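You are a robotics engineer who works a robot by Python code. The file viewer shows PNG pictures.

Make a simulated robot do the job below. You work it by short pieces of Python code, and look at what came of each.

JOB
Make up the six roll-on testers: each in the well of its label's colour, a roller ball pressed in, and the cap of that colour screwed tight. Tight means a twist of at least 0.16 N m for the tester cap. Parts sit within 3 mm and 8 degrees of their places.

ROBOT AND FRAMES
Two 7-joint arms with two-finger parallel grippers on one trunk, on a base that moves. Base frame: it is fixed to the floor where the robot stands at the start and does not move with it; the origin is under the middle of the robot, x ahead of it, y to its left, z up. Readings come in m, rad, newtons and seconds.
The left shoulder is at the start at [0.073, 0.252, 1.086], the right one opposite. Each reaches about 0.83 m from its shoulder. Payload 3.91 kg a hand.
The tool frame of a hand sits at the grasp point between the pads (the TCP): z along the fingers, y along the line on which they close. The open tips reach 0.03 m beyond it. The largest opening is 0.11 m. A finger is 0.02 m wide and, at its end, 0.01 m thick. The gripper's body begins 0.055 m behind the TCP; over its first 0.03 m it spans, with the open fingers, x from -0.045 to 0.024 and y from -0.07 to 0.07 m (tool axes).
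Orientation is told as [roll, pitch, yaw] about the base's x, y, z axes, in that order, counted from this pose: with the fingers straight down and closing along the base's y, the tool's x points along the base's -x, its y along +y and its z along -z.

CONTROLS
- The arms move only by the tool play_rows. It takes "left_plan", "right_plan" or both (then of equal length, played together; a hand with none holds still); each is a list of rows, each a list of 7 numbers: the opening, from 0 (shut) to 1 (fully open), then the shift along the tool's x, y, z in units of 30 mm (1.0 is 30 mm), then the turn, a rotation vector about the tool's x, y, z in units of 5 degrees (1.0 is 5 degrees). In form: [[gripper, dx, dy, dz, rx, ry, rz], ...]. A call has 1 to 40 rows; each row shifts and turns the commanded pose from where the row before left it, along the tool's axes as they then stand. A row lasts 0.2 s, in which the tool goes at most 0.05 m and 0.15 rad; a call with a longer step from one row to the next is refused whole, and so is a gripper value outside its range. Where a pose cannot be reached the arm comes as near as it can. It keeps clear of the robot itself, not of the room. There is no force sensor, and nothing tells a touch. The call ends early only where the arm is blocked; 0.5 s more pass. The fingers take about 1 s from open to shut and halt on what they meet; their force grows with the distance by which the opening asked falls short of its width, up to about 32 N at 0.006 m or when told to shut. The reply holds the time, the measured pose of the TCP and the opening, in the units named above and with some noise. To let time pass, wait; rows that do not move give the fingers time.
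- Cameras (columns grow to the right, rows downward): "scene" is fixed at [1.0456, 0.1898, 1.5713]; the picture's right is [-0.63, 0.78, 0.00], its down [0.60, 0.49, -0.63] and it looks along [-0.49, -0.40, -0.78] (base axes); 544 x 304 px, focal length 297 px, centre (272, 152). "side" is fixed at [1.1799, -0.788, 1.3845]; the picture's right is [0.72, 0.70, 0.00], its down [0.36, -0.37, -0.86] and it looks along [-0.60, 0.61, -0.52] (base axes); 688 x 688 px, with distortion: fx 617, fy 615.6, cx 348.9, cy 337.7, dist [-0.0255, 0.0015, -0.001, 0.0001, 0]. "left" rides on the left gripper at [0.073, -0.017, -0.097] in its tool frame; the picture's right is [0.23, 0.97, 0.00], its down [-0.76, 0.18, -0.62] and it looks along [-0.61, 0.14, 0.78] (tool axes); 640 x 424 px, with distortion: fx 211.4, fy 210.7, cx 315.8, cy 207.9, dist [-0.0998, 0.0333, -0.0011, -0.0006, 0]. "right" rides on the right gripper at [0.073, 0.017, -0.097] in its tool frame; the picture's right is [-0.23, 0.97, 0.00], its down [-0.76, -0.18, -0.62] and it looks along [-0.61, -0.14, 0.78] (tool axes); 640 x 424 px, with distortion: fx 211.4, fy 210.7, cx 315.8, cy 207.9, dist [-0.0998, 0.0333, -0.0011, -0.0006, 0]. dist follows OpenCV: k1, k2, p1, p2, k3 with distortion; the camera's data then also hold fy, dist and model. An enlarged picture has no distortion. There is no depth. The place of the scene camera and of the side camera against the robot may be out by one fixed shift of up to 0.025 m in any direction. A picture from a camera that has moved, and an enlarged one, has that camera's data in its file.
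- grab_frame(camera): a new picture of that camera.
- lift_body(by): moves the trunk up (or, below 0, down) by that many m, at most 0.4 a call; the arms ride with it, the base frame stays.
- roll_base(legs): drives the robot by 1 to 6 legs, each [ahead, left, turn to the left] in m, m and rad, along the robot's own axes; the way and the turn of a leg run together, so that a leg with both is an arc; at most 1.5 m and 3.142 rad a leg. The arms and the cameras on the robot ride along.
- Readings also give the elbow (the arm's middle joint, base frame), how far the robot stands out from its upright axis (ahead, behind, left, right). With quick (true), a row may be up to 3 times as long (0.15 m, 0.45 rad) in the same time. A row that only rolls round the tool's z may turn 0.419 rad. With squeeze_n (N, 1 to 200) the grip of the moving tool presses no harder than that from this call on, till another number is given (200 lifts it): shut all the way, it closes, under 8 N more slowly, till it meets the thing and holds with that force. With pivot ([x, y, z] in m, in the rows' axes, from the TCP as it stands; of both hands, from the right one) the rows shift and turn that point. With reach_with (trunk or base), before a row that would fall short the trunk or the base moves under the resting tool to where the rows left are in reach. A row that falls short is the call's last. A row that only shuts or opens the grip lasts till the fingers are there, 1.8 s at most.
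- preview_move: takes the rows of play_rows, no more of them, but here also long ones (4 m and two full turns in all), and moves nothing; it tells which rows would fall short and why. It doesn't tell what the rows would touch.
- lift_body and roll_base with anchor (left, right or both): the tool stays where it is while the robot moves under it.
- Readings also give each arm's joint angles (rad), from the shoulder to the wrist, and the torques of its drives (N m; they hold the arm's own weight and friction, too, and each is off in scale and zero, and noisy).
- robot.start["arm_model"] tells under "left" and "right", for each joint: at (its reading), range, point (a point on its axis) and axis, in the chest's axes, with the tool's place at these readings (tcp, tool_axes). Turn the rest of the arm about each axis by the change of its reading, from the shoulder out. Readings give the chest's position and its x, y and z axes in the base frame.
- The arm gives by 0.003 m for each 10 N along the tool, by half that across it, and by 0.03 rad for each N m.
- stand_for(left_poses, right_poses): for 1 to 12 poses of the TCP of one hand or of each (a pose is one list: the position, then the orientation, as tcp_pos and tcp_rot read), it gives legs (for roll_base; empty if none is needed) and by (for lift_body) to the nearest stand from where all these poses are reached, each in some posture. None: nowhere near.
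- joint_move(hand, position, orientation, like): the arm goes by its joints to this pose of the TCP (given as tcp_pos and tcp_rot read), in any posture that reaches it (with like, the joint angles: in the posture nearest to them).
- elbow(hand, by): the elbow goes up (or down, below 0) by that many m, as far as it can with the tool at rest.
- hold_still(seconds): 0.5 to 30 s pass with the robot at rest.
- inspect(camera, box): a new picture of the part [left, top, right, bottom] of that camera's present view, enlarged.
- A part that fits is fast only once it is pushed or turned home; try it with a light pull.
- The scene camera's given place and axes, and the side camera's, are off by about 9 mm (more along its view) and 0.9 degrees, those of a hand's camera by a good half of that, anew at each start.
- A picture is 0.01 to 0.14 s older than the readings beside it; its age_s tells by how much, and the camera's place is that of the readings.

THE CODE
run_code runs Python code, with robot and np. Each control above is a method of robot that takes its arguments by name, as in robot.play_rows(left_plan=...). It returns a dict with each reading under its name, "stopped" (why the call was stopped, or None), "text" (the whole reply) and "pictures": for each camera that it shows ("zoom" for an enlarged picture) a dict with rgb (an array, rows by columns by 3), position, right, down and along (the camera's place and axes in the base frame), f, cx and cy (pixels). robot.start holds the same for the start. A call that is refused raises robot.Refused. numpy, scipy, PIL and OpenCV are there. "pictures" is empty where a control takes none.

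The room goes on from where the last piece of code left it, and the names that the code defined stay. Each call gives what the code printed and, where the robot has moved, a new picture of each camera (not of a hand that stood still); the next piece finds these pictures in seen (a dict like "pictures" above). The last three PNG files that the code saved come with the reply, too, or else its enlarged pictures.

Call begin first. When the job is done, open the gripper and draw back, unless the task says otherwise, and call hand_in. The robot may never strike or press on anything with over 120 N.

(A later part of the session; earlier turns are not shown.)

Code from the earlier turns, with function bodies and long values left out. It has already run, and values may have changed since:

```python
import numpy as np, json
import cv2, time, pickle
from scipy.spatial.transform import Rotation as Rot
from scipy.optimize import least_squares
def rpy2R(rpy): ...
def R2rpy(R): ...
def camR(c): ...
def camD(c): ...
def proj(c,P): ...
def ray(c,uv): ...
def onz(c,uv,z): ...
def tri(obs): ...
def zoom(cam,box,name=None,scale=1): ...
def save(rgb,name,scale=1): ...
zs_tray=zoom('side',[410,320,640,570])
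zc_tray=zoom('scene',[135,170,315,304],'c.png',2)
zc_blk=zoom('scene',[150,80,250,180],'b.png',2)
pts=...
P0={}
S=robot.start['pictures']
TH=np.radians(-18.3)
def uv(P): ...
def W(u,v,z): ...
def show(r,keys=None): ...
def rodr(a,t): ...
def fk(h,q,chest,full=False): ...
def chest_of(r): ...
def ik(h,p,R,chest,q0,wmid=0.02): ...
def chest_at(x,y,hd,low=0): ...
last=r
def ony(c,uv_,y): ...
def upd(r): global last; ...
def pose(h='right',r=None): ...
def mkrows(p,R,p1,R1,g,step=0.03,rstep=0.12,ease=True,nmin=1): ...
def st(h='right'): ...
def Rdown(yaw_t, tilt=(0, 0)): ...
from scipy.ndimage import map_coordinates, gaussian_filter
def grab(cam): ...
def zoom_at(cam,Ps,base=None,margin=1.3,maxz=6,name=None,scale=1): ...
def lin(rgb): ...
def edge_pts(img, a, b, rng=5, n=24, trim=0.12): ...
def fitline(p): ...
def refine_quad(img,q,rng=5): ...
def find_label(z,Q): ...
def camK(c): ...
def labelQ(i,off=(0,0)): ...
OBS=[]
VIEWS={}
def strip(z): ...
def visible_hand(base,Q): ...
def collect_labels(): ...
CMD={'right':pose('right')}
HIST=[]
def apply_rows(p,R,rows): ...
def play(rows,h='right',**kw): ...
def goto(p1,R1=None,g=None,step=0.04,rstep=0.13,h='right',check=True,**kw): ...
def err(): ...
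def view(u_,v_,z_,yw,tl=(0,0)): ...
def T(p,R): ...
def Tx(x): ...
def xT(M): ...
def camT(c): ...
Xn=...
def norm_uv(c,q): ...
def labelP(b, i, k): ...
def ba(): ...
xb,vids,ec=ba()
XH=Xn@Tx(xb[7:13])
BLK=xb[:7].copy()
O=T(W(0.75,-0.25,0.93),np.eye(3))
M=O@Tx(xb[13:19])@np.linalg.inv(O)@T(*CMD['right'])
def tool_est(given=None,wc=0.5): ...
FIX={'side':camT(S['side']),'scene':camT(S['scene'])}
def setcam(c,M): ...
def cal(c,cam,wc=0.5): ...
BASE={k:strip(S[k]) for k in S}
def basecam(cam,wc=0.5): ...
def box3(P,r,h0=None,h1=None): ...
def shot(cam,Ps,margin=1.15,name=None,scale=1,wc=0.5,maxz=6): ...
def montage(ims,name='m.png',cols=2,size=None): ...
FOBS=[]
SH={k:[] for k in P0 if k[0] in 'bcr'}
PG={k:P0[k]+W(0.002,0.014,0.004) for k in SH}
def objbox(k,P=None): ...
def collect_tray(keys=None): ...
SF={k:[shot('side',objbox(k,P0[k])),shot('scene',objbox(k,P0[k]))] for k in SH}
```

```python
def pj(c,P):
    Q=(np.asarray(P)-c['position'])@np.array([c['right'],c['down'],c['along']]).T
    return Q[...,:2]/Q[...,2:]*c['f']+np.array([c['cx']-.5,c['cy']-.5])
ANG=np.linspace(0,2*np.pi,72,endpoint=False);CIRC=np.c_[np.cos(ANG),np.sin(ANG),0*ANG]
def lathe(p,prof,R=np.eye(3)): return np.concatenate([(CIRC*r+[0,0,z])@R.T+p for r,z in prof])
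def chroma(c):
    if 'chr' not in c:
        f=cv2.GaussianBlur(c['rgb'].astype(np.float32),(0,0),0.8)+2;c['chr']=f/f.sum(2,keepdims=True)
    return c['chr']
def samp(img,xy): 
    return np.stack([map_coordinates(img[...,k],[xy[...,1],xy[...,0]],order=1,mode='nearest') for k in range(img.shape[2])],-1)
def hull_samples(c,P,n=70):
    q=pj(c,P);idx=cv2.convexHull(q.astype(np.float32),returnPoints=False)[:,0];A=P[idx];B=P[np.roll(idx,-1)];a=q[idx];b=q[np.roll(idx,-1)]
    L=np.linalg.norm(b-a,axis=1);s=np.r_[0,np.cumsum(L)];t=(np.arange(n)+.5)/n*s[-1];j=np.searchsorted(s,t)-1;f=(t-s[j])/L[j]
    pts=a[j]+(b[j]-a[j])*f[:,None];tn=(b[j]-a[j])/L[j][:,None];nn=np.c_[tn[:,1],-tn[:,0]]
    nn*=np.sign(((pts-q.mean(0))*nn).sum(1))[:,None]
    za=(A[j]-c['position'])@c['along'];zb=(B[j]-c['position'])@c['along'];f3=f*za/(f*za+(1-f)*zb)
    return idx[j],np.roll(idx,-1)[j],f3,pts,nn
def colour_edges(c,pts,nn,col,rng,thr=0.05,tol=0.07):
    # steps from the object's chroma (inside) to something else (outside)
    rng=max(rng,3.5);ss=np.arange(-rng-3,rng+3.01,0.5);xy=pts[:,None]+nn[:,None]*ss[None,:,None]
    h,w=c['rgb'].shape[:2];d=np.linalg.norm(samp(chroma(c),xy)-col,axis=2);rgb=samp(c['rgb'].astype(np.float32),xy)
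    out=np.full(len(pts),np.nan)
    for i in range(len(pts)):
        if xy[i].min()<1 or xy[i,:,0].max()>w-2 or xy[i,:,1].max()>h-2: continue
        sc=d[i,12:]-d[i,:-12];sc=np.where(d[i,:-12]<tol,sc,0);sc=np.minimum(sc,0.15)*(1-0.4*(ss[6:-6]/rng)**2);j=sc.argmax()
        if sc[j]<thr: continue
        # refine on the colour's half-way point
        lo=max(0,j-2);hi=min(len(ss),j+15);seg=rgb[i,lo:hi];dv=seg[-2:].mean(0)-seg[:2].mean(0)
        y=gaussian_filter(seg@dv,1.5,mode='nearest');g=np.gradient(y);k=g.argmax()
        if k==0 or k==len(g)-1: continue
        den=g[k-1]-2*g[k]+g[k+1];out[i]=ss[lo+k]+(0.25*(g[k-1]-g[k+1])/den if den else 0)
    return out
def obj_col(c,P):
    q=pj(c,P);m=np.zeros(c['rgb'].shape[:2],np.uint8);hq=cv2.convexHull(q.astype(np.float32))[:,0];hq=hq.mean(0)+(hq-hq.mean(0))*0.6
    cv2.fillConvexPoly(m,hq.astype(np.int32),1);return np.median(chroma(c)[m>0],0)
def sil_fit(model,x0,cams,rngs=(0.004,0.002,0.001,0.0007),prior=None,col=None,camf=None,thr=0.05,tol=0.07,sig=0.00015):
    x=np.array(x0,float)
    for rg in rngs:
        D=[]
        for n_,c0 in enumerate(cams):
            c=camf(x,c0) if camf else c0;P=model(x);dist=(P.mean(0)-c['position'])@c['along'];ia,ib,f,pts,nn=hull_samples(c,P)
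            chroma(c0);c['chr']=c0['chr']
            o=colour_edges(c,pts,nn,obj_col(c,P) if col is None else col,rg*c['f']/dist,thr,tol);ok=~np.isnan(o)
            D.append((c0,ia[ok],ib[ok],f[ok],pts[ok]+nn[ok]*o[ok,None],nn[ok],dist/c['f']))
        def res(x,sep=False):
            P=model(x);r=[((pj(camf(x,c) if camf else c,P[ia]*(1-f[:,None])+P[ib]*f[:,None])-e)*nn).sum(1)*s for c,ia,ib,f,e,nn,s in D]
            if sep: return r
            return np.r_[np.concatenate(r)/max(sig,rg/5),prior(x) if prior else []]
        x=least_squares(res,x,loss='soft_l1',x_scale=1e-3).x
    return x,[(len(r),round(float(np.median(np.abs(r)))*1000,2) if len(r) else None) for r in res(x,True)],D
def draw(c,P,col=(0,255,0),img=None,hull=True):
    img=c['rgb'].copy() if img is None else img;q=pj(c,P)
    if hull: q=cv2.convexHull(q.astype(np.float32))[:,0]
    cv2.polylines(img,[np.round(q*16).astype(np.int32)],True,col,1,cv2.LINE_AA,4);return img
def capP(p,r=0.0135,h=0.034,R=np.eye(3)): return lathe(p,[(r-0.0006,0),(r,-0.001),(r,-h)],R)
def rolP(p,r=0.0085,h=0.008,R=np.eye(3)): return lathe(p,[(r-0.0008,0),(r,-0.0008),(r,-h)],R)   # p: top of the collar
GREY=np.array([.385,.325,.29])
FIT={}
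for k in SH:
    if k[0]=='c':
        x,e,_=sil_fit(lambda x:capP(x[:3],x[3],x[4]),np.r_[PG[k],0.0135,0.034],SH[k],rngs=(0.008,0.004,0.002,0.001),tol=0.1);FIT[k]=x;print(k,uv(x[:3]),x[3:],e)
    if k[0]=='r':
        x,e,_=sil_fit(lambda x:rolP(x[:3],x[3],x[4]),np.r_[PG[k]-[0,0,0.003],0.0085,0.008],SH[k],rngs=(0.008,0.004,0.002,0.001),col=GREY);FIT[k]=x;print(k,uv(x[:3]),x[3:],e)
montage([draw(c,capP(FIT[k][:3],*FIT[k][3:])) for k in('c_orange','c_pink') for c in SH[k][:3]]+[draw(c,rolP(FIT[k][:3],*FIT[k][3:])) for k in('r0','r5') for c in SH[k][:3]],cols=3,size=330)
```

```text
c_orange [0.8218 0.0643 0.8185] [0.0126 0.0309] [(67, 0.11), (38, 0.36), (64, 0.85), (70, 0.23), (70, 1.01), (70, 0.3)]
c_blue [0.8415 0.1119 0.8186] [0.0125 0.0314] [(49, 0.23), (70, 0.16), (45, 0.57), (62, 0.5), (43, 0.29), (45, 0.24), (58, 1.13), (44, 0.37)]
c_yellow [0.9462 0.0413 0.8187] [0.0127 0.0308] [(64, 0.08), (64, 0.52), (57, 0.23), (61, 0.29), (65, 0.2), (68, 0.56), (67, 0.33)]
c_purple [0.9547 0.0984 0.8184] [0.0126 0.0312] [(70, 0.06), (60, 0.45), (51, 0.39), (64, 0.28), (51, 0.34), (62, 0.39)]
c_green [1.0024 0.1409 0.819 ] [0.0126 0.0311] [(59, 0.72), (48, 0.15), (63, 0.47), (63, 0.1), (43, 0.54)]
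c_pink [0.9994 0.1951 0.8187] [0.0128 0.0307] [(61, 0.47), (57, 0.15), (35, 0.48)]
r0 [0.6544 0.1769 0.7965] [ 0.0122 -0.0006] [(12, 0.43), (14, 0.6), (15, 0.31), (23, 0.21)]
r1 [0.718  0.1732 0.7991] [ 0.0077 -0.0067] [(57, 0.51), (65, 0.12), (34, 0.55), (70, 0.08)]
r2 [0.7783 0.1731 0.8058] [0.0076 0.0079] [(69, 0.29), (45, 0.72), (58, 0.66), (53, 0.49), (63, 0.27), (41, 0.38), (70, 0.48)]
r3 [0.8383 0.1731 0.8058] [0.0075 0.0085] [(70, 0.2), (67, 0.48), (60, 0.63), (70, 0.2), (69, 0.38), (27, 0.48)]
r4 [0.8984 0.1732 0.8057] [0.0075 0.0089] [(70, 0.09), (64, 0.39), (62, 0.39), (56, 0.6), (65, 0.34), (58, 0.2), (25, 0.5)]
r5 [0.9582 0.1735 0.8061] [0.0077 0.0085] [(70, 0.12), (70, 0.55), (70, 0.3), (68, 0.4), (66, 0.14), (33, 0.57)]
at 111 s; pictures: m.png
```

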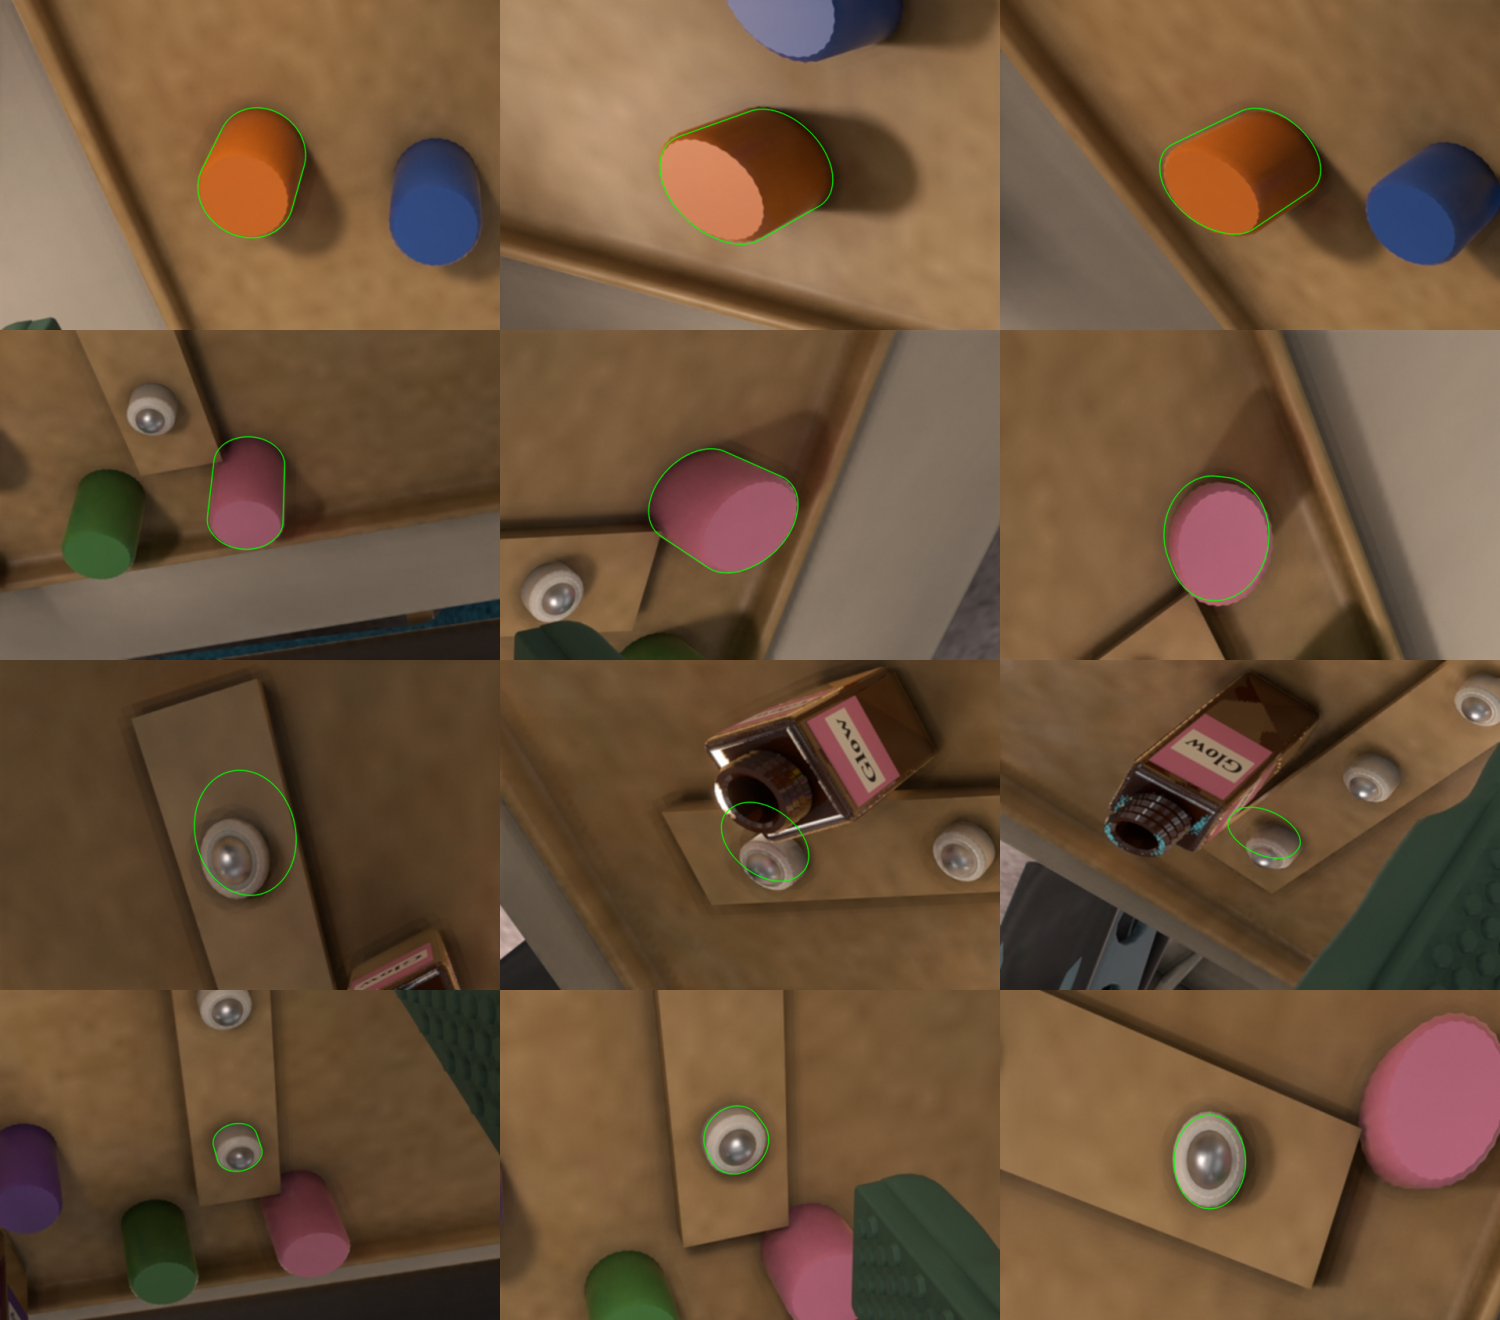

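```python
FIT['r0']=np.r_[W(0.6583,0.173,0.8058),0.0075,0.0085];FIT['r1']=np.r_[W(0.7183,0.173,0.8058),0.0075,0.0085]
# rough fixed-camera poses first
def fit_fixed(cam):
    ob=[(o[1],o[2],o[3]) for o in FOBS if o[0]==cam]
    zz=zs_tray if cam=='side' else zc_tray
    for k in FIT:
        q=np.array(pts[k][0]) if cam=='side' else np.array(pts[k][1])/2
        ob.append((zz,FIT[k][:3]+([0,0,0.002] if k[0]=='r' else [0,0,0]),q))
    T0=camT(S[cam])
    def f(x): return np.concatenate([pj(setcam(c,T0@Tx(x)),P)-q for c,P,q in ob])
    s=least_squares(f,np.zeros(6),loss='soft_l1');print(cam,s.x,np.abs(s.fun).mean());return T0@Tx(s.x)
for cam in FIX: FIX[cam]=fit_fixed(cam)
keys=list(FIT)
allv={}
for k in keys:
    for c in SH[k]: allv.setdefault(tuple(np.round(c['tool'][:3,3],3)),c['tool'])
vk=list(allv);print(len(vk))
def vidx(c): return vk.index(tuple(np.round(c['tool'][:3,3],3)))
def unpack(x):
    n=len(keys)*2;return x[:n].reshape(-1,2),x[n:n+3],x[n+3:n+6],x[n+6:n+18].reshape(2,6),x[n+18:].reshape(-1,6)
F0={k:v.copy() for k,v in FIX.items()}
def gcam(x,c):
    _,_,_,fx,dv=unpack(x)
    if c['cam']=='right': return setcam(c,allv[vk[vidx(c)]]@Tx(dv[vidx(c)])@XH)
    return setcam(c,F0[c['cam']]@Tx(fx[0 if c['cam']=='side' else 1]))
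def gmodel(x,i):
    xy,cp,rp,_,_=unpack(x)
    return capP(np.r_[xy[i],cp[0]],cp[1],cp[2]) if keys[i][0]=='c' else rolP(np.r_[xy[i],rp[0]],rp[1],rp[2])
x=np.r_[np.concatenate([FIT[k][:2] for k in keys]),0.8186,0.0126,0.031,0.8058,0.0075,0.0085,np.zeros(12+6*len(vk))]
for rg in (0.002,0.001,0.0007):
    D=[]
    for i,k in enumerate(keys):
        P=gmodel(x,i)
        for c0 in SH[k]+SF[k]:
            chroma(c0);c=gcam(x,c0);dist=(P.mean(0)-c['position'])@c['along'];ia,ib,f,p_,nn=hull_samples(c,P,40)
            o=colour_edges(c,p_,nn,obj_col(c,P) if k[0]=='c' else GREY,rg*c['f']/dist,0.05,0.1 if k[0]=='c' else 0.07);ok=~np.isnan(o)
            D.append((i,c0,ia[ok],ib[ok],f[ok],p_[ok]+nn[ok]*o[ok,None],nn[ok],dist/c['f']))
    def res(x,sep=False):
        Ps=[gmodel(x,i) for i in range(len(keys))];cc={}
        def cm(c):
            key=c['cam'] if c['cam']!='right' else vidx(c)
            if key not in cc: g=gcam(x,c);cc[key]={a:g[a] for a in('position','right','down','along')}
            return dict(cc[key],f=c['f'],cx=c['cx'],cy=c['cy'])
        r=[((pj(cm(c),Ps[i][ia]*(1-f[:,None])+Ps[i][ib]*f[:,None])-e)*nn).sum(1)*s for i,c,ia,ib,f,e,nn,s in D]
        rl=np.concatenate([(pj(cm(dict(c,cam=cam)),P)-q)*1.0/c['f'] for cam,c,P,q in FOBS])
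        if sep: return r,rl
        return np.r_[np.concatenate(r)/0.0003,rl/0.0001,(unpack(x)[4]/np.array([.0004]*3+[.0012]*3)).ravel()]
    x=least_squares(res,x,loss='soft_l1',x_scale=1e-3,max_nfev=12).x
    r_,rl=res(x,True)
    print({cam:round(np.median(np.abs(np.concatenate([a for a,d in zip(r_,D) if d[1]['cam']==cam])))*1000,3) for cam in('right','side','scene')},rl.std()*1000)
xy,cp,rp,fx,dv=unpack(x);print(cp,rp,fx,dv*1000)
for j,cam in enumerate(('side','scene')): FIX[cam]=F0[cam]@Tx(fx[j]);print(cam,FIX[cam][:3,3]-S[cam]['position'])
POS={k:np.r_[xy[i],cp[0] if k[0]=='c' else rp[0]] for i,k in enumerate(keys)}
for k in POS: print(k,uv(POS[k]))
xg=x.copy()
```

```text
side [ 0.0017 -0.0043  0.0169  0.0052  0.005  -0.0148] 0.5177523354564632
scene [ 0.0094  0.0026  0.0131 -0.0079 -0.0102 -0.0046] 0.38060761556698175
9
{'right': np.float64(0.092), 'side': np.float64(0.113), 'scene': np.float64(0.118)} 0.0874333264625205
{'right': np.float64(0.079), 'side': np.float64(0.117), 'scene': np.float64(0.113)} 0.0874888630283578
{'right': np.float64(0.078), 'side': np.float64(0.113), 'scene': np.float64(0.111)} 0.08726516967522992
[0.8177 0.0127 0.0311] [0.8055 0.0077 0.0087] [[ 0.0037 -0.0002  0.0011 -0.0005 -0.0044  0.001 ]
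 [-0.0012  0.0064  0.0042  0.0074  0.0009 -0.0037]] [[ 0.8485  0.4743 -0.7275 -0.9435  3.9235  0.6053]
 [ 0.3152 -0.5596  0.07   -0.3441  0.4356 -0.7467]
 [ 1.825   0.4337 -0.2379 -0.6732  0.3951  1.55  ]
 [ 0.5837 -0.588   0.4126  0.2167  1.3714  0.3042]
 [ 1.4975 -1.78   -0.2064 -2.3574  1.6287 -0.6063]
 [ 0.0952 -0.6095  0.1383  0.6719  0.3413  1.8312]
 [ 1.2995 -0.017  -0.8169  0.2716 -0.173   1.3186]
 [ 0.7737  1.3852 -0.0753 -1.507   0.2963 -0.8223]
 [ 0.7773  0.9474  0.086  -1.5033  1.8584  0.7   ]]
side [-0.0085  0.0165 -0.0053]
scene [-0.0081  0.0039 -0.0191]
c_orange [0.8207 0.0645 0.8177]
c_blue [0.8405 0.1121 0.8177]
c_yellow [0.9454 0.0414 0.8177]
c_purple [0.9538 0.0988 0.8177]
c_green [1.0018 0.1412 0.8177]
c_pink [0.9988 0.1955 0.8177]
r0 [0.6569 0.1735 0.8055]
r1 [0.717  0.1735 0.8055]
r2 [0.7771 0.1736 0.8055]
r3 [0.8371 0.1737 0.8055]
r4 [0.8972 0.1738 0.8055]
r5 [0.9572 0.1739 0.8055]
at 111 s; pictures: none, as the robot has not moved
```

```python
def grip(g,n=1,**kw):
    r=play([[float(g),0,0,0,0,0,0]]*n,**kw);return r['right_grip_width']
goto(W(0.87,-0.25,0.90),Rdown(-30));upd(robot.hold_still(seconds=0.5))
def tipP(w,Tt):
    return np.array([Tt[:3,3]+Tt[:3,:3]@np.array([a*0.01,b*w/2,0.03]) for b in(-1,1) for a in(-1,1)])
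FS=[]
for g in (1.0,0.4,0.15):
    w=grip(g);upd(robot.hold_still(seconds=0.5));w=last['right_grip_width'];Tt=tool_est();P=tipP(w,Tt);print(g,w,err())
    bx=np.r_[P,P+Tt[:3,2]*-0.02,P+Tt[:3,1]*0.012,P-Tt[:3,1]*0.012]
    FS.append((w,[shot(c,bx) for c in('right','side','scene')]))
def drawtips(c,w,Tt):
    P=tipP(w,Tt);img=c['rgb'].copy()
    for a in(P[:2],P[2:]): img=draw(c,np.r_[a,a[::-1]-Tt[:3,2]*0.02],(255,0,0),img,False)
    return img
montage([drawtips(c,w,cs[0]['tool']) for w,cs in FS[1:] for c in cs[:2]],cols=2,size=600)
save(drawtips(FS[0][1][0],FS[0][0],FS[0][1][0]['tool']),'a.png',2)
save(drawtips(FS[2][1][2],FS[2][0],FS[2][1][0]['tool']),'b.png',2)
```

```text
1.0 0.1098 (array([0.6, 0.1, 1.2]), array([-2. ,  4.6,  2. ]))
0.4 0.0438 (array([0.6, 0.1, 1.2]), array([-2. ,  4.6,  2. ]))
0.15 0.0165 (array([0.6, 0. , 1.1]), array([4.2, 3.3, 2. ]))
at 117 s; pictures: scene, right, side, m.png, a.png, b.png
```

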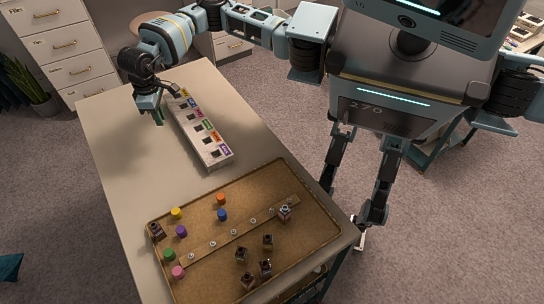

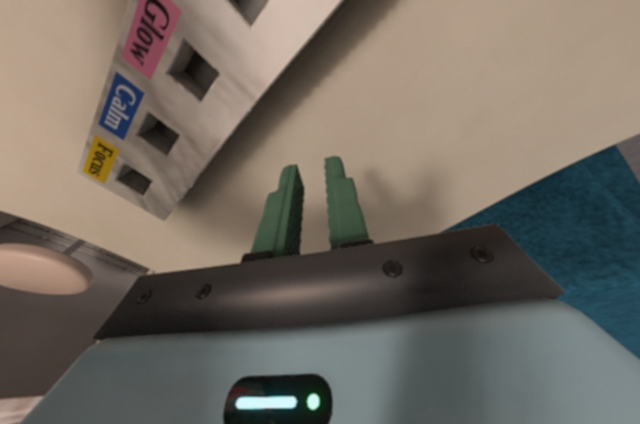

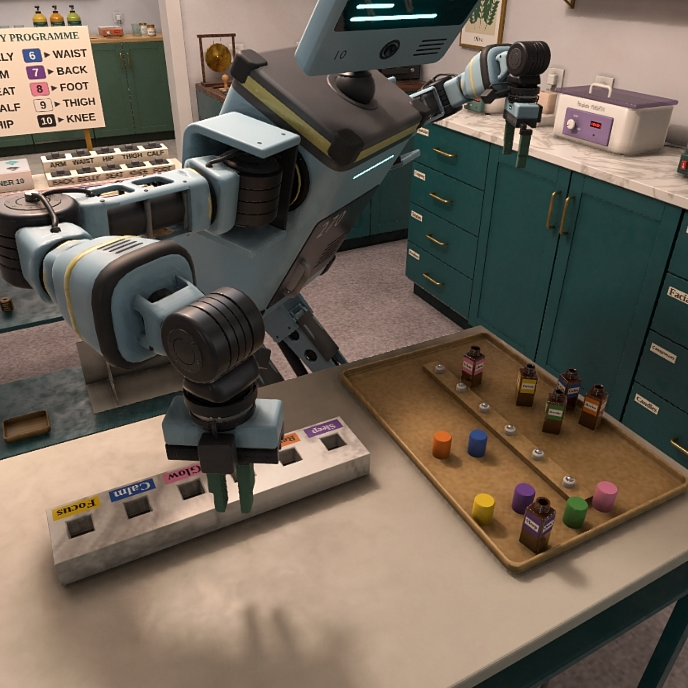

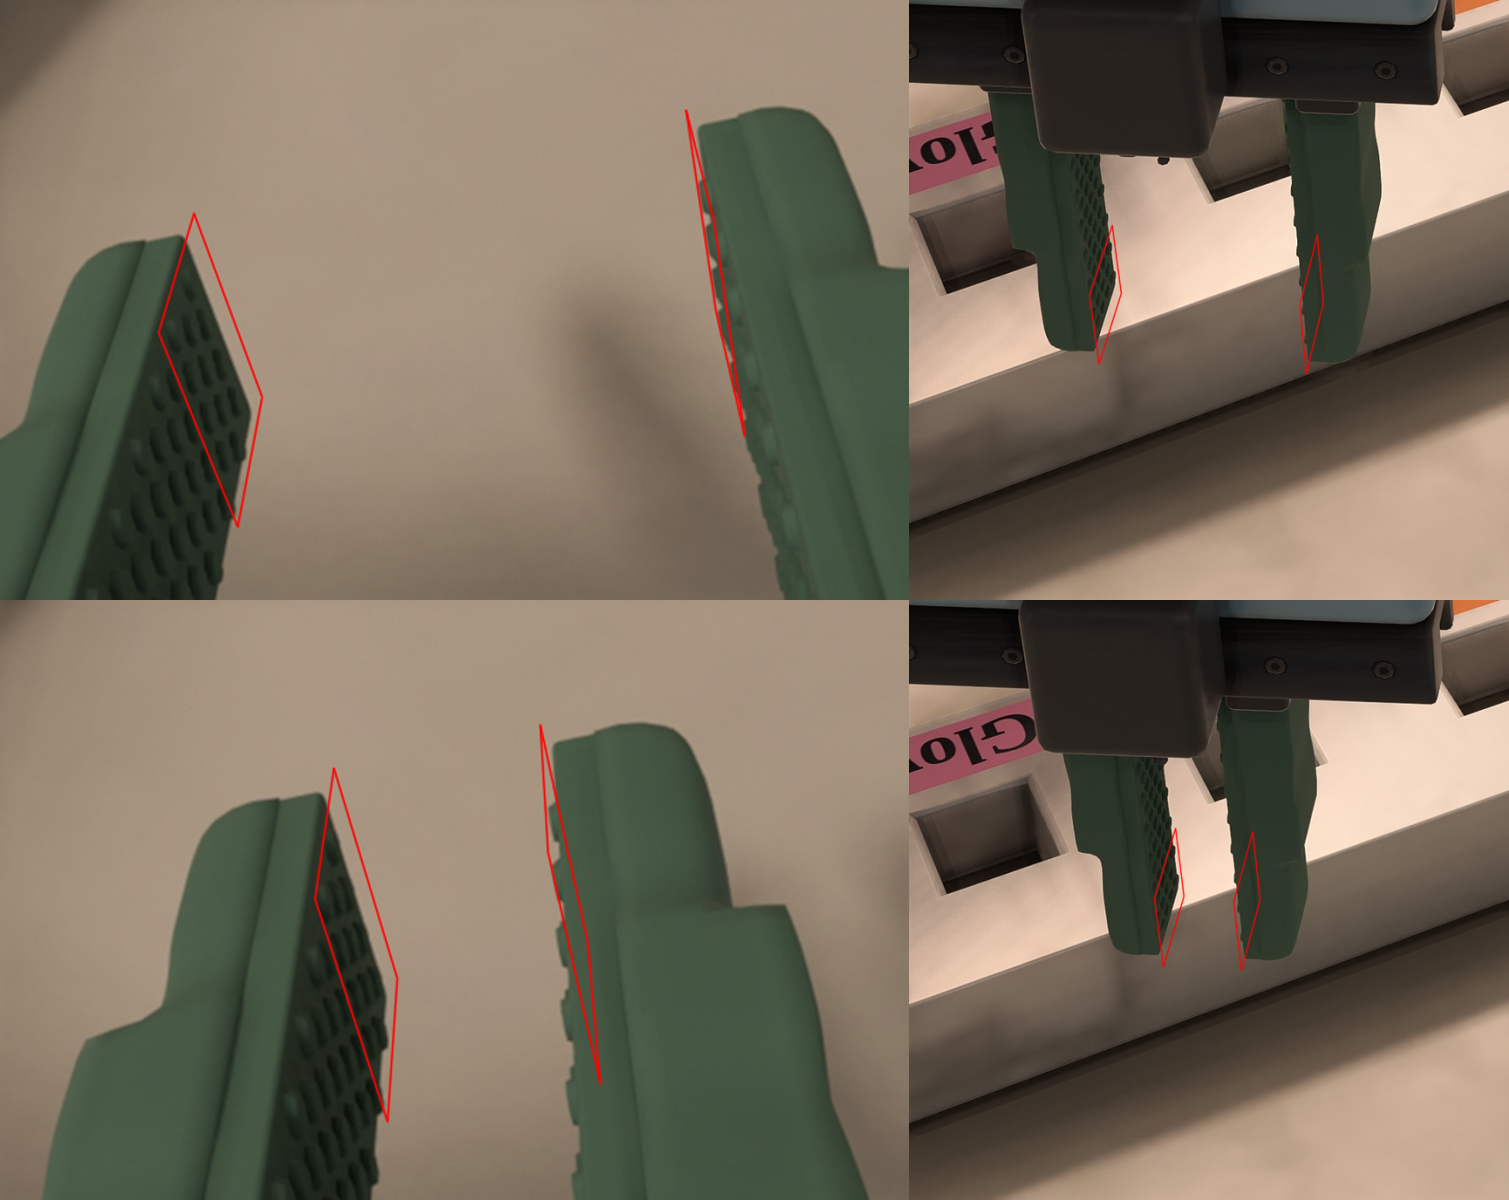

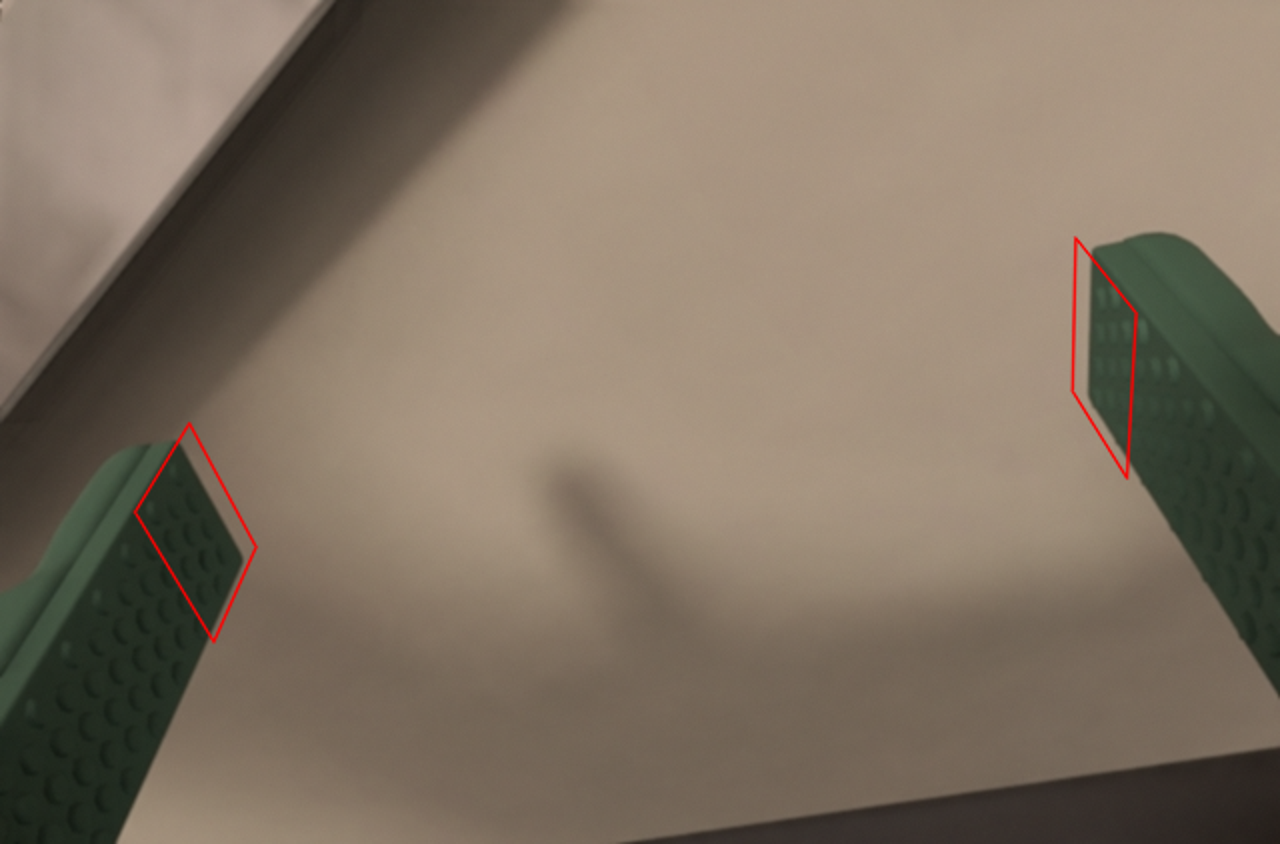

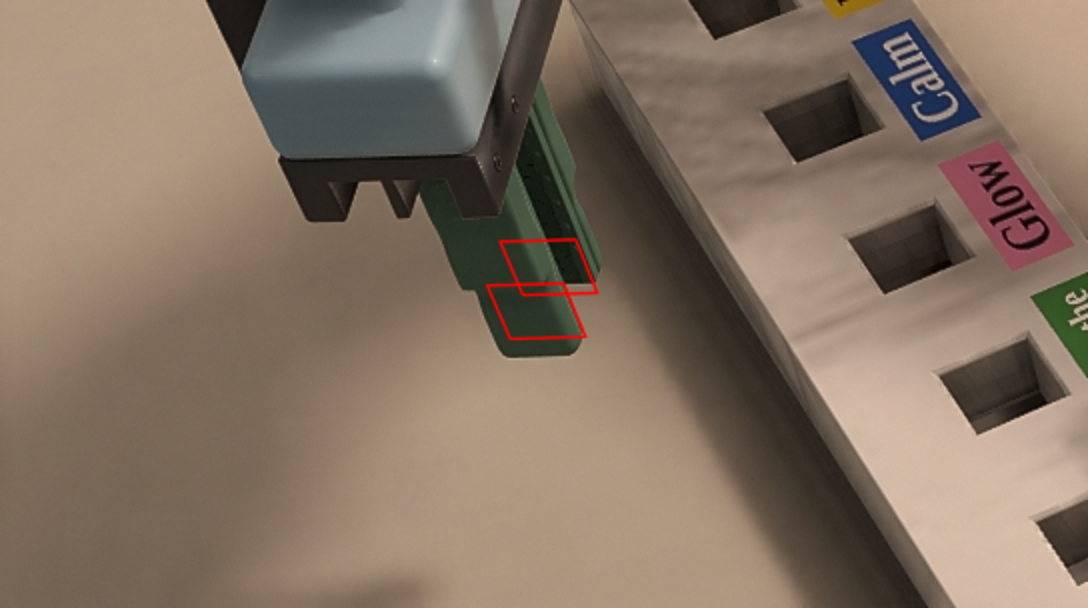

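```python
s1=600/424;s2=600/688
TO=[(0,0,(177/2,440/2),1,-1),(0,0,(244/2,559/2),-1,-1),(0,0,(1092/2,248/2),1,1),(0,0,(1089/2,397/2),-1,1),
(1,0,(182/s1,234/s1),1,-1),(1,0,(252/s1,411/s1),-1,-1),(1,0,(698/s1,127/s1),1,1),(2,0,(322/s1,192/s1),1,-1),(2,0,(386/s1,396/s1),-1,-1),(2,0,(553/s1,144/s1),1,1),
(1,1,(185/s2,350/s2),-1,-1),(1,1,(206/s2,285/s2),1,-1),(1,1,(397/s2,360/s2),-1,1),(2,1,(250/s2,353/s2),-1,-1),(2,1,(270/s2,285/s2),1,-1),(2,1,(335/s2,358/s2),-1,1)]
def ftip(x,sel=(0,1)):
    r=[]
    for i,j,q,a,b in TO:
        if j not in sel: continue
        w,cs=FS[i];Tt=cs[0]['tool'];P=Tt[:3,3]+Tt[:3,:3]@np.array([x[0]+a*x[3],x[1]+b*(w/2+x[4]),x[2]]);r.append(pj(cs[j],P)-np.array(q)+0.3)
    return np.concatenate(r)
for sel in((0,),(0,1)):
    s=least_squares(ftip,[0,0,.03,.01,0],args=(sel,),x_scale=1e-3);print(s.x*1000,s.fun.std())
# joint refinement
vidsL=sorted({o[0] for o in OBS});ixL={v:i for i,v in enumerate(vidsL)}
N=np.array([norm_uv(o[2],o[4]) for o in OBS]);Ff=np.array([o[2]['f'] for o in OBS]);viL=np.array([ixL[o[0]] for o in OBS]);piL=np.array([int(o[3][1])*4+int(o[3][3]) for o in OBS])
Om=T(W(0.75,-0.25,0.93),np.eye(3));Em=Om@Tx(xb[13:19])@np.linalg.inv(Om)
TL=[]
for v in vidsL:
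    Tr=T(*VIEWS[v]['pose']);d=xT(np.linalg.inv(Tr)@camT(VIEWS[v]['cam'])@np.linalg.inv(Xn))*0.175
    if 'cmd' in VIEWS[v]: d=d+xT(np.linalg.inv(Tr)@Em@T(*VIEWS[v]['cmd']))*0.5
    TL.append(Tr@Tx(d))
LP0=np.array([labelP(BLK,i,k) for i in range(6) for k in range(4)]);fpi=[int(np.argmin(np.linalg.norm(LP0-o[2],axis=1))) for o in FOBS]
ng=len(xg);XH0=XH.copy()
Dn=[(i,c['cam'] if c['cam']!='right' else vidx(c),c['f'],np.array([c['cx']-.5,c['cy']-.5]),ia,ib,f,e,nn,s) for i,c,ia,ib,f,e,nn,s in D]
FN=np.array([norm_uv(o[1],o[3]) for o in FOBS]);fs=np.array([o[0]=='side' for o in FOBS])
def resj(y,sep=False):
    x=y[:ng];b=y[ng:ng+7];X=XH0@Tx(y[ng+7:ng+13]);dl=y[ng+13:].reshape(-1,6);_,_,_,fx,dv=unpack(x)
    C={j:np.linalg.inv(allv[vk[j]]@Tx(dv[j])@X) for j in range(len(vk))};C['side']=np.linalg.inv(F0['side']@Tx(fx[0]));C['scene']=np.linalg.inv(F0['scene']@Tx(fx[1]))
    Ps=[gmodel(x,i) for i in range(len(keys))];r=[]
    for i,key,f_,c0,ia,ib,f,e,nn,s in Dn:
        Q=(Ps[i][ia]*(1-f[:,None])+Ps[i][ib]*f[:,None])@C[key][:3,:3].T+C[key][:3,3];r.append(((Q[:,:2]/Q[:,2:]*f_+c0-e)*nn).sum(1)*s)
    r=np.concatenate(r)
    P=np.array([labelP(b,i,k) for i in range(6) for k in range(4)]);Ci=np.array([np.linalg.inv(t@Tx(d)@X) for t,d in zip(TL,dl)])
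    Q=np.einsum('nij,nj->ni',Ci[viL,:3,:3],P[piL])+Ci[viL,:3,3];e=((Q[:,:2]/Q[:,2:]-N)*Ff[:,None]).ravel()
    Cf=np.where(fs[:,None,None],C['side'],C['scene']);Q=np.einsum('nij,nj->ni',Cf[:,:3,:3],P[fpi])+Cf[:,:3,3];rl=(Q[:,:2]/Q[:,2:]-FN).ravel()
    sg=np.array([.0004]*3+[.001]*3)
    if sep: return r,e,rl,dv,dl
    return np.r_[r/0.0003,e/0.3,rl/0.0001,(dv/sg).ravel(),(dl/sg).ravel()]
y0=np.r_[xg,BLK,np.zeros(6+6*len(TL))]
sj=least_squares(resj,y0,loss='soft_l1',x_scale=1e-3,max_nfev=15);y=sj.x
r_,e,rl,dv,dl=resj(y,True);sd=np.sqrt(np.diag(np.linalg.inv(sj.jac.T@sj.jac)))
print(np.median(np.abs(r_))*1000,e.std(),rl.std()*1000);print('blk',y[ng:ng+7],sd[ng:ng+7]);print('dX',y[ng+7:ng+13]*1000,sd[ng+7:ng+13]*1000);print(dv.mean(0)*1000,dv.std(0)*1000,dl.mean(0)*1000,dl.std(0)*1000);print(unpack(y[:ng])[1:3])
```

```text
[-0.011   0.1507 26.8473  9.6545  0.7923] 0.6033888535279518
[ 0.0853  0.0854 26.6651  9.6176  0.7313] 1.0974732883751508
0.0856406747759538 0.20941574586326056 0.08527714185152951
blk [ 0.7372 -0.245   0.8219  0.0178  0.066   0.01    0.027 ] [0.0001 0.0001 0.0011 0.0008 0.     0.     0.    ]
dX [-0.0368  0.0721  0.0068  0.3037  0.0062  0.353 ] [0.1444 0.6778 0.8159 0.4176 0.5909 0.7005]
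[ 0.8331 -0.0345 -0.1334 -0.647   1.0886  0.4084] [0.5154 0.8707 0.3939 0.915  1.1791 0.9481] [-0.0681  0.0025  0.0031 -0.0132 -0.0006  0.0274] [0.3282 0.3055 0.4151 0.3398 0.1094 0.6643]
(array([0.8177, 0.0127, 0.0311]), array([0.8055, 0.0077, 0.0087]))
at 117 s; pictures: none, as the robot has not moved
```

```python
TIP=0.027;ZF=0.7866
def recal(c): return setcam(c,FIX[c['cam']]) if c['cam']!='right' else gcam(xg,c)
MO={}
for k in pts:
    if k[0]=='b':
        P,e=tri([(setcam(zs_tray,FIX['side']),pts[k][0]),(setcam(zc_tray,FIX['scene']),np.array(pts[k][1])/2)]);MO[k]=P;print(k,uv(P),np.round(e,4))
c=recal(SF['b_purple'][0])
def Rz(a): return Rot.from_euler('z',a).as_matrix()
def f(x):
    yaw,a,lw,z1,z2,bw,z3,z4,zs=x;R=Rz(yaw);p=np.r_[MO['b_purple'][:2],ZF]
    L=[((lw*-1,-a,z2),(290,299)),((lw,-a,z2),(378,349)),((lw,-a,z1),(357,444)),((-lw,-a,z1),(271,390)),((-bw,-a,z4),(289,318)),((bw,-a,z4),(368,366)),((bw,-a,z3),(357,414)),((-bw,-a,z3),(279,364)),
       ((a,-lw,z2),(395,346)),((a,lw,z2),(463,308)),((a,lw,z1),(443,400)),((a,-lw,z1),(376,446)),((a-.0005,-a+.0005,zs),(385,324)),((a-.0005,-a+.0005,0),(346,539))]
    return np.concatenate([pj(c,p+R@np.array(l))-q for l,q in L])
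s=least_squares(f,[0,.013,.011,.03,.05,.01,.035,.045,.055],x_scale=1e-3);print(s.x,s.fun.round(1))
BD=s.x[1:].copy()
```

```text
b_pink [0.6973 0.2086 0.8554] [0.0003 0.0003]
b_yellow [0.7774 0.253  0.8556] [0.0002 0.0002]
b_blue [0.8149 0.3044 0.8555] [0.0003 0.0003]
b_green [0.849  0.2448 0.8562] [0.0003 0.0003]
b_orange [0.8654 0.3075 0.855 ] [0. 0.]
b_purple [1.004  0.0736 0.8561] [0.0002 0.0002]
[-0.092   0.0131  0.0099  0.0251  0.0516  0.0089  0.0328  0.046   0.0603] [ 0.9 -6.8 -2.5  2.6 -4.5  1.6 -1.2 -4.3  1.6 -2.8 -1.7  2.7 -2.2  1.7  1.  -2.   4.2  7.3 -5.2 -3.9 -9.4 -2.4 -0.3  1.3 11.7  2.9 -1.8 -0.2]
at 117 s; pictures: none, as the robot has not moved
```

```python
def bot_segs(d):
    a,lw,z1,z2,bw,z3,z4=d[:7];out=[]
    for j in range(4):
        R=Rz(j*np.pi/2)
        for w_,za,zb in((lw,z1,z2),(bw,z3,z4)):
            q=np.array([(a,-w_,za),(a,w_,za),(a,w_,zb),(a,-w_,zb)])@R.T
            for i in range(4): out.append((q[i],q[(i+1)%4],R[:,0]))
    return np.array(out)
def draw_bot(c,p,R,d,img=None,sc=1):
    img=cv2.resize(c['rgb'],None,fx=sc,fy=sc,interpolation=cv2.INTER_CUBIC) if img is None else img
    for A,B,n in bot_segs(d):
        A=p+R@A;B=p+R@B;n=R@n
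        if n@(c['position']-A)>0:
            q=(pj(c,np.array([A,B]))+.5)*sc-.5;cv2.polylines(img,[np.round(q*16).astype(np.int32)],False,(0,255,255),1,cv2.LINE_AA,4)
    for r_,z_ in((0.009,0.069),):
        q=(pj(c,lathe(p,[(r_,z_)],R))+.5)*sc-.5;cv2.polylines(img,[np.round(q*16).astype(np.int32)],True,(0,255,255),1,cv2.LINE_AA,4)
    return img
save(draw_bot(c,np.r_[MO['b_purple'][:2],ZF],Rz(s.x[0]),BD,sc=2)[300:1150,400:1050],'a.png')
print(c['f'],c['cx'],c['cy'])
```

```text
3624.6 -756.3 -740.3
at 117 s; pictures: a.png
```

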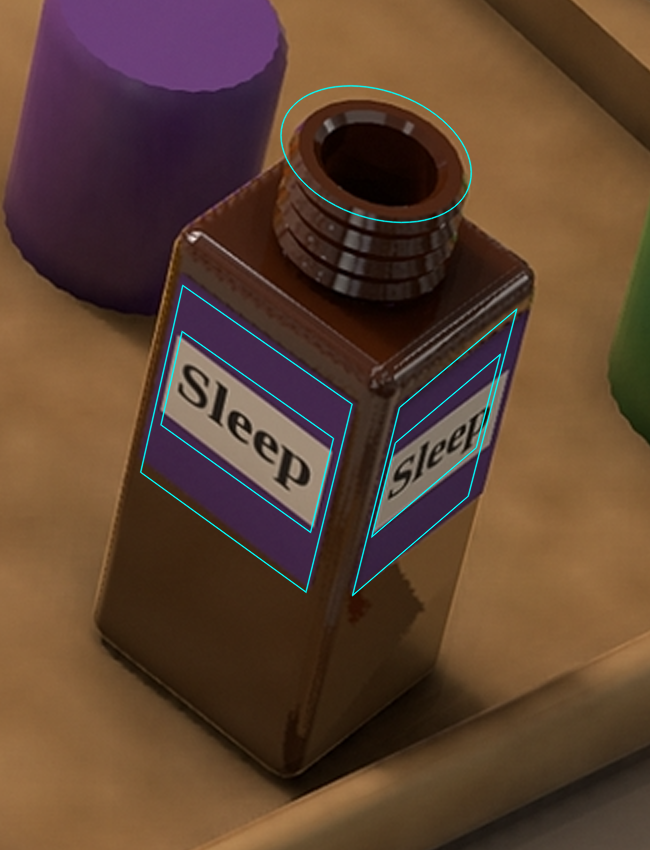

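```python
def f(x):
    yaw,a,lw,z1,z2,bw,z3,z4,zs,dx,dy=x;R=Rz(yaw);p=np.r_[MO['b_purple'][:2]+[dx,dy],ZF]
    L=[((lw*-1,-a,z2),(181,277)),((lw,-a,z2),(352,396)),((lw,-a,z1),(308,595)),((-lw,-a,z1),(141,472)),((-bw,-a,z4),(178,334)),((bw,-a,z4),(333,440)),((bw,-a,z3),(313,530)),((-bw,-a,z3),(160,420)),
       ((a,lw,z2),(531,308)),((a,lw,z1),(483,493)),((a,-lw,z1),(353,594)),((a,-bw,z4),(393,457)),((a,bw,z4),(508,370)),((a,bw,z3),(489,446)),((a,-bw,z3),(375,536)),((a-.0008,-a+.0008,zs),(380,380))]
    return np.r_[np.concatenate([pj(c,p+R@np.array(l))-(np.array(q)+[400,300])/2 for l,q in L]),dx/.0005,dy/.0005]
s=least_squares(f,[0,.013,.011,.03,.05,.01,.035,.045,.055,0,0],x_scale=1e-3);print(s.x,s.fun.round(1))
BD=s.x[1:8].copy()
def rgbf(c):
    if 'rgbf' not in c: c['rgbf']=cv2.GaussianBlur(c['rgb'].astype(np.float32),(0,0),0.7)
    return c['rgbf']
def seg_samples(c,segs,p,R,n=8,mincos=0.25):
    A=segs[:,0]@R.T+p;B=segs[:,1]@R.T+p;Nn=segs[:,2]@R.T;v=c['position']-A;v/=np.linalg.norm(v,axis=1)[:,None]
    ids=np.where((Nn*v).sum(1)>mincos)[0];f=np.linspace(.12,.88,n);I=np.repeat(ids,n);f=np.tile(f,len(ids))
    q=pj(c,A[I]*(1-f[:,None])+B[I]*f[:,None]);t=pj(c,B[I])-pj(c,A[I]);t/=np.linalg.norm(t,axis=1)[:,None]
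    return I,f,q,np.c_[t[:,1],-t[:,0]]
def grad_edges(c,q,nn,rng,thr=4):
    rng=max(rng,2.0);ss=np.arange(-rng-1,rng+1.01,0.5);t=np.c_[-nn[:,1],nn[:,0]];h,w=c['rgb'].shape[:2]
    pr=sum(samp(rgbf(c),(q+t*o)[:,None]+nn[:,None]*ss[None,:,None]) for o in(-1.5,0,1.5))/3
    g=np.linalg.norm(np.gradient(pr,0.5,axis=1),axis=2);out=np.full(len(q),np.nan);gm=np.zeros(len(q))
    for i in range(len(q)):
        if q[i].min()<rng+2 or q[i,0]>w-rng-3 or q[i,1]>h-rng-3: continue
        pk=[k for k in range(1,len(ss)-1) if g[i,k]>=g[i,k-1] and g[i,k]>g[i,k+1] and g[i,k]>thr]
        if not pk: continue
        k=max(pk,key=lambda k:min(g[i,k],4*thr)*(1-0.6*(ss[k]/(rng+1))**2));den=g[i,k-1]-2*g[i,k]+g[i,k+1];out[i]=ss[k]+0.25*(g[i,k-1]-g[i,k+1])/den;gm[i]=g[i,k]
    return out
def seg_fit(model,x0,cams,rngs=(0.0012,0.0008,0.0005),prior=None,mask=None,thr=3):
    # model(x,c) -> segs,p,R
    x=np.array(x0,float)
    for rg in rngs:
        D_=[]
        for c in cams:
            segs,p,R=model(x,c);I,f,q,nn=seg_samples(c,segs,p,R);dist=(p-c['position'])@c['along']
            if len(I)==0: continue
            o=grad_edges(c,q,nn,rg*c['f']/dist,thr);ok=~np.isnan(o)
            if mask: ok&=mask(c,q)
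            D_.append((c,I[ok],f[ok],q[ok]+nn[ok]*o[ok,None],nn[ok],dist/c['f']))
        def res(x,sep=False):
            r=[]
            for c,I,f,e,nn,s_ in D_:
                segs,p,R=model(x,c);P=(segs[I,0]*(1-f[:,None])+segs[I,1]*f[:,None])@R.T+p;r.append(((pj(c,P)-e)*nn).sum(1)*s_)
            if sep: return r
            return np.r_[np.concatenate(r)/max(0.0001,rg/5),prior(x) if prior else []]
        x=least_squares(res,x,loss='cauchy',x_scale=1e-3).x
    return x,[(len(r),round(float(np.median(np.abs(r)))*1000,2) if len(r) else None) for r in res(x,True)]
def gmag(c):
    if 'gm' not in c:
        im=cv2.GaussianBlur(c['rgb'].astype(np.float32),(0,0),1.3);c['gm']=np.dstack([cv2.Sobel(im,cv2.CV_32F,1,0)/8,cv2.Sobel(im,cv2.CV_32F,0,1)/8])
    return c['gm']
def seg_score(c,segs,p,R):
    I,f,q,nn=seg_samples(c,segs,p,R)
    if len(I)==0: return 0
    g=samp(gmag(c),q);return np.minimum(np.linalg.norm(g[:,:3]*nn[:,:1]+g[:,3:]*nn[:,1:],axis=1),10).sum()
BOT={};ims=[]
for k in MO:
    cs=[recal(c) for c in SF[k]];ch_=[recal(c) for c in SH[k]];sg=bot_segs(BD);p=np.r_[MO[k][:2],ZF]
    ys=np.radians(np.arange(-45,45,1.5));sc=[sum(seg_score(c,sg,p,Rz(TH+a)) for c in cs+ch_) for a in ys];y0=TH+ys[np.argmax(sc)]
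    x,e=seg_fit(lambda x,c:(sg,np.r_[x[:2],ZF],Rz(x[2])),[p[0],p[1],y0],cs+ch_);BOT[k]=x;print(k,uv(np.r_[x[:2],0]),np.degrees(x[2]-TH),e)
ks=list(BOT);cams=[]
for i,k in enumerate(ks):
    for c in SF[k]+SH[k]: cams.append(dict(recal(c),ob=i))
x,e=seg_fit(lambda x,c:(bot_segs(x[18:]),np.r_[x[3*c['ob']:3*c['ob']+2],ZF],Rz(x[3*c['ob']+2])),np.r_[np.concatenate([BOT[k] for k in ks]),BD],cams,rngs=(0.0008,0.0005))
BD=x[18:].copy();print(BD,e)
for i,k in enumerate(ks):
    BOT[k]=x[3*i:3*i+3];print(k,uv(np.r_[BOT[k][:2],0]),np.degrees(BOT[k][2]-TH))
    c=recal(SF[k][0]);p=np.r_[BOT[k][:2],ZF];q=pj(c,p+[0,0,0.04]).astype(int);im=draw_bot(c,p,Rz(BOT[k][2]),BD);im=np.pad(im,((200,200),(200,200),(0,0)));ims.append(im[q[1]+10:q[1]+390,q[0]+70:q[0]+330])
montage(ims,cols=3,size=570)
```

```text
[-0.1222  0.0135  0.0102  0.0257  0.0527  0.0091  0.0336  0.0452  0.0568  0.0005  0.0002] [ 0.8 -1.2  0.6  1.9 -0.9 -1.5 -0.7 -3.2  0.4  0.3 -0.9  3.8 -0.9  0.1  0.1 -1.6 -1.2 -0.6 -2.1  2.5  0.6  1.4  1.1 -1.7  0.1 -2.2 -1.   0.9 -0.2  0.1  3.6
  0.9  1.   0.4]
b_pink [0.6968 0.2092 0.    ] 8.938359342292193 [(86, 0.29), (111, 0.25), (44, 0.23), (42, 0.47), (64, 0.21)]
b_yellow [0.7768 0.2527 0.    ] -35.18922331255915 [(40, 0.3), (62, 0.28), (27, 0.27), (103, 0.16)]
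b_blue [0.815  0.3043 0.    ] -10.970267812035562 [(115, 0.32), (54, 0.57), (47, 0.22), (53, 0.2), (53, 0.21)]
b_green [0.8481 0.245  0.    ] 45.07837565489869 [(31, 0.35), (61, 0.26), (61, 0.21), (35, 0.12), (96, 0.16)]
b_orange [0.8654 0.3076 0.    ] -11.079574175286671 [(67, 0.21), (47, 0.32), (57, 0.26), (53, 0.3)]
b_purple [1.004  0.0737 0.    ] 11.815559850144256 [(104, 0.14), (37, 0.37), (79, 0.32), (34, 0.09), (56, 0.14)]
[0.0137 0.0102 0.0272 0.0535 0.009  0.035  0.0458] [(119, 0.09), (114, 0.17), (52, 0.1), (64, 0.19), (64, 0.25), (56, 0.12), (60, 0.16), (25, 0.05), (106, 0.08), (117, 0.17), (48, 0.31), (51, 0.1), (51, 0.11), (52, 0.07), (51, 0.3), (62, 0.17), (58, 0.3), (35, 0.04), (105, 0.11), (70, 0.27), (50, 0.35), (58, 0.33), (43, 0.22), (125, 0.19), (35, 0.45), (77, 0.38), (29, 0.17), (59, 0.19)]
b_pink [0.6969 0.2091 0.    ] 9.707966343459537
b_yellow [0.7769 0.2526 0.    ] -34.47462869459829
b_blue [0.8156 0.304  0.    ] -12.39381681848319
b_green [0.8483 0.245  0.    ] 44.42308921822613
b_orange [0.8655 0.3075 0.    ] -11.10479542326234
b_purple [1.0043 0.0735 0.    ] 12.760220348177166
at 117 s; pictures: m.png
```

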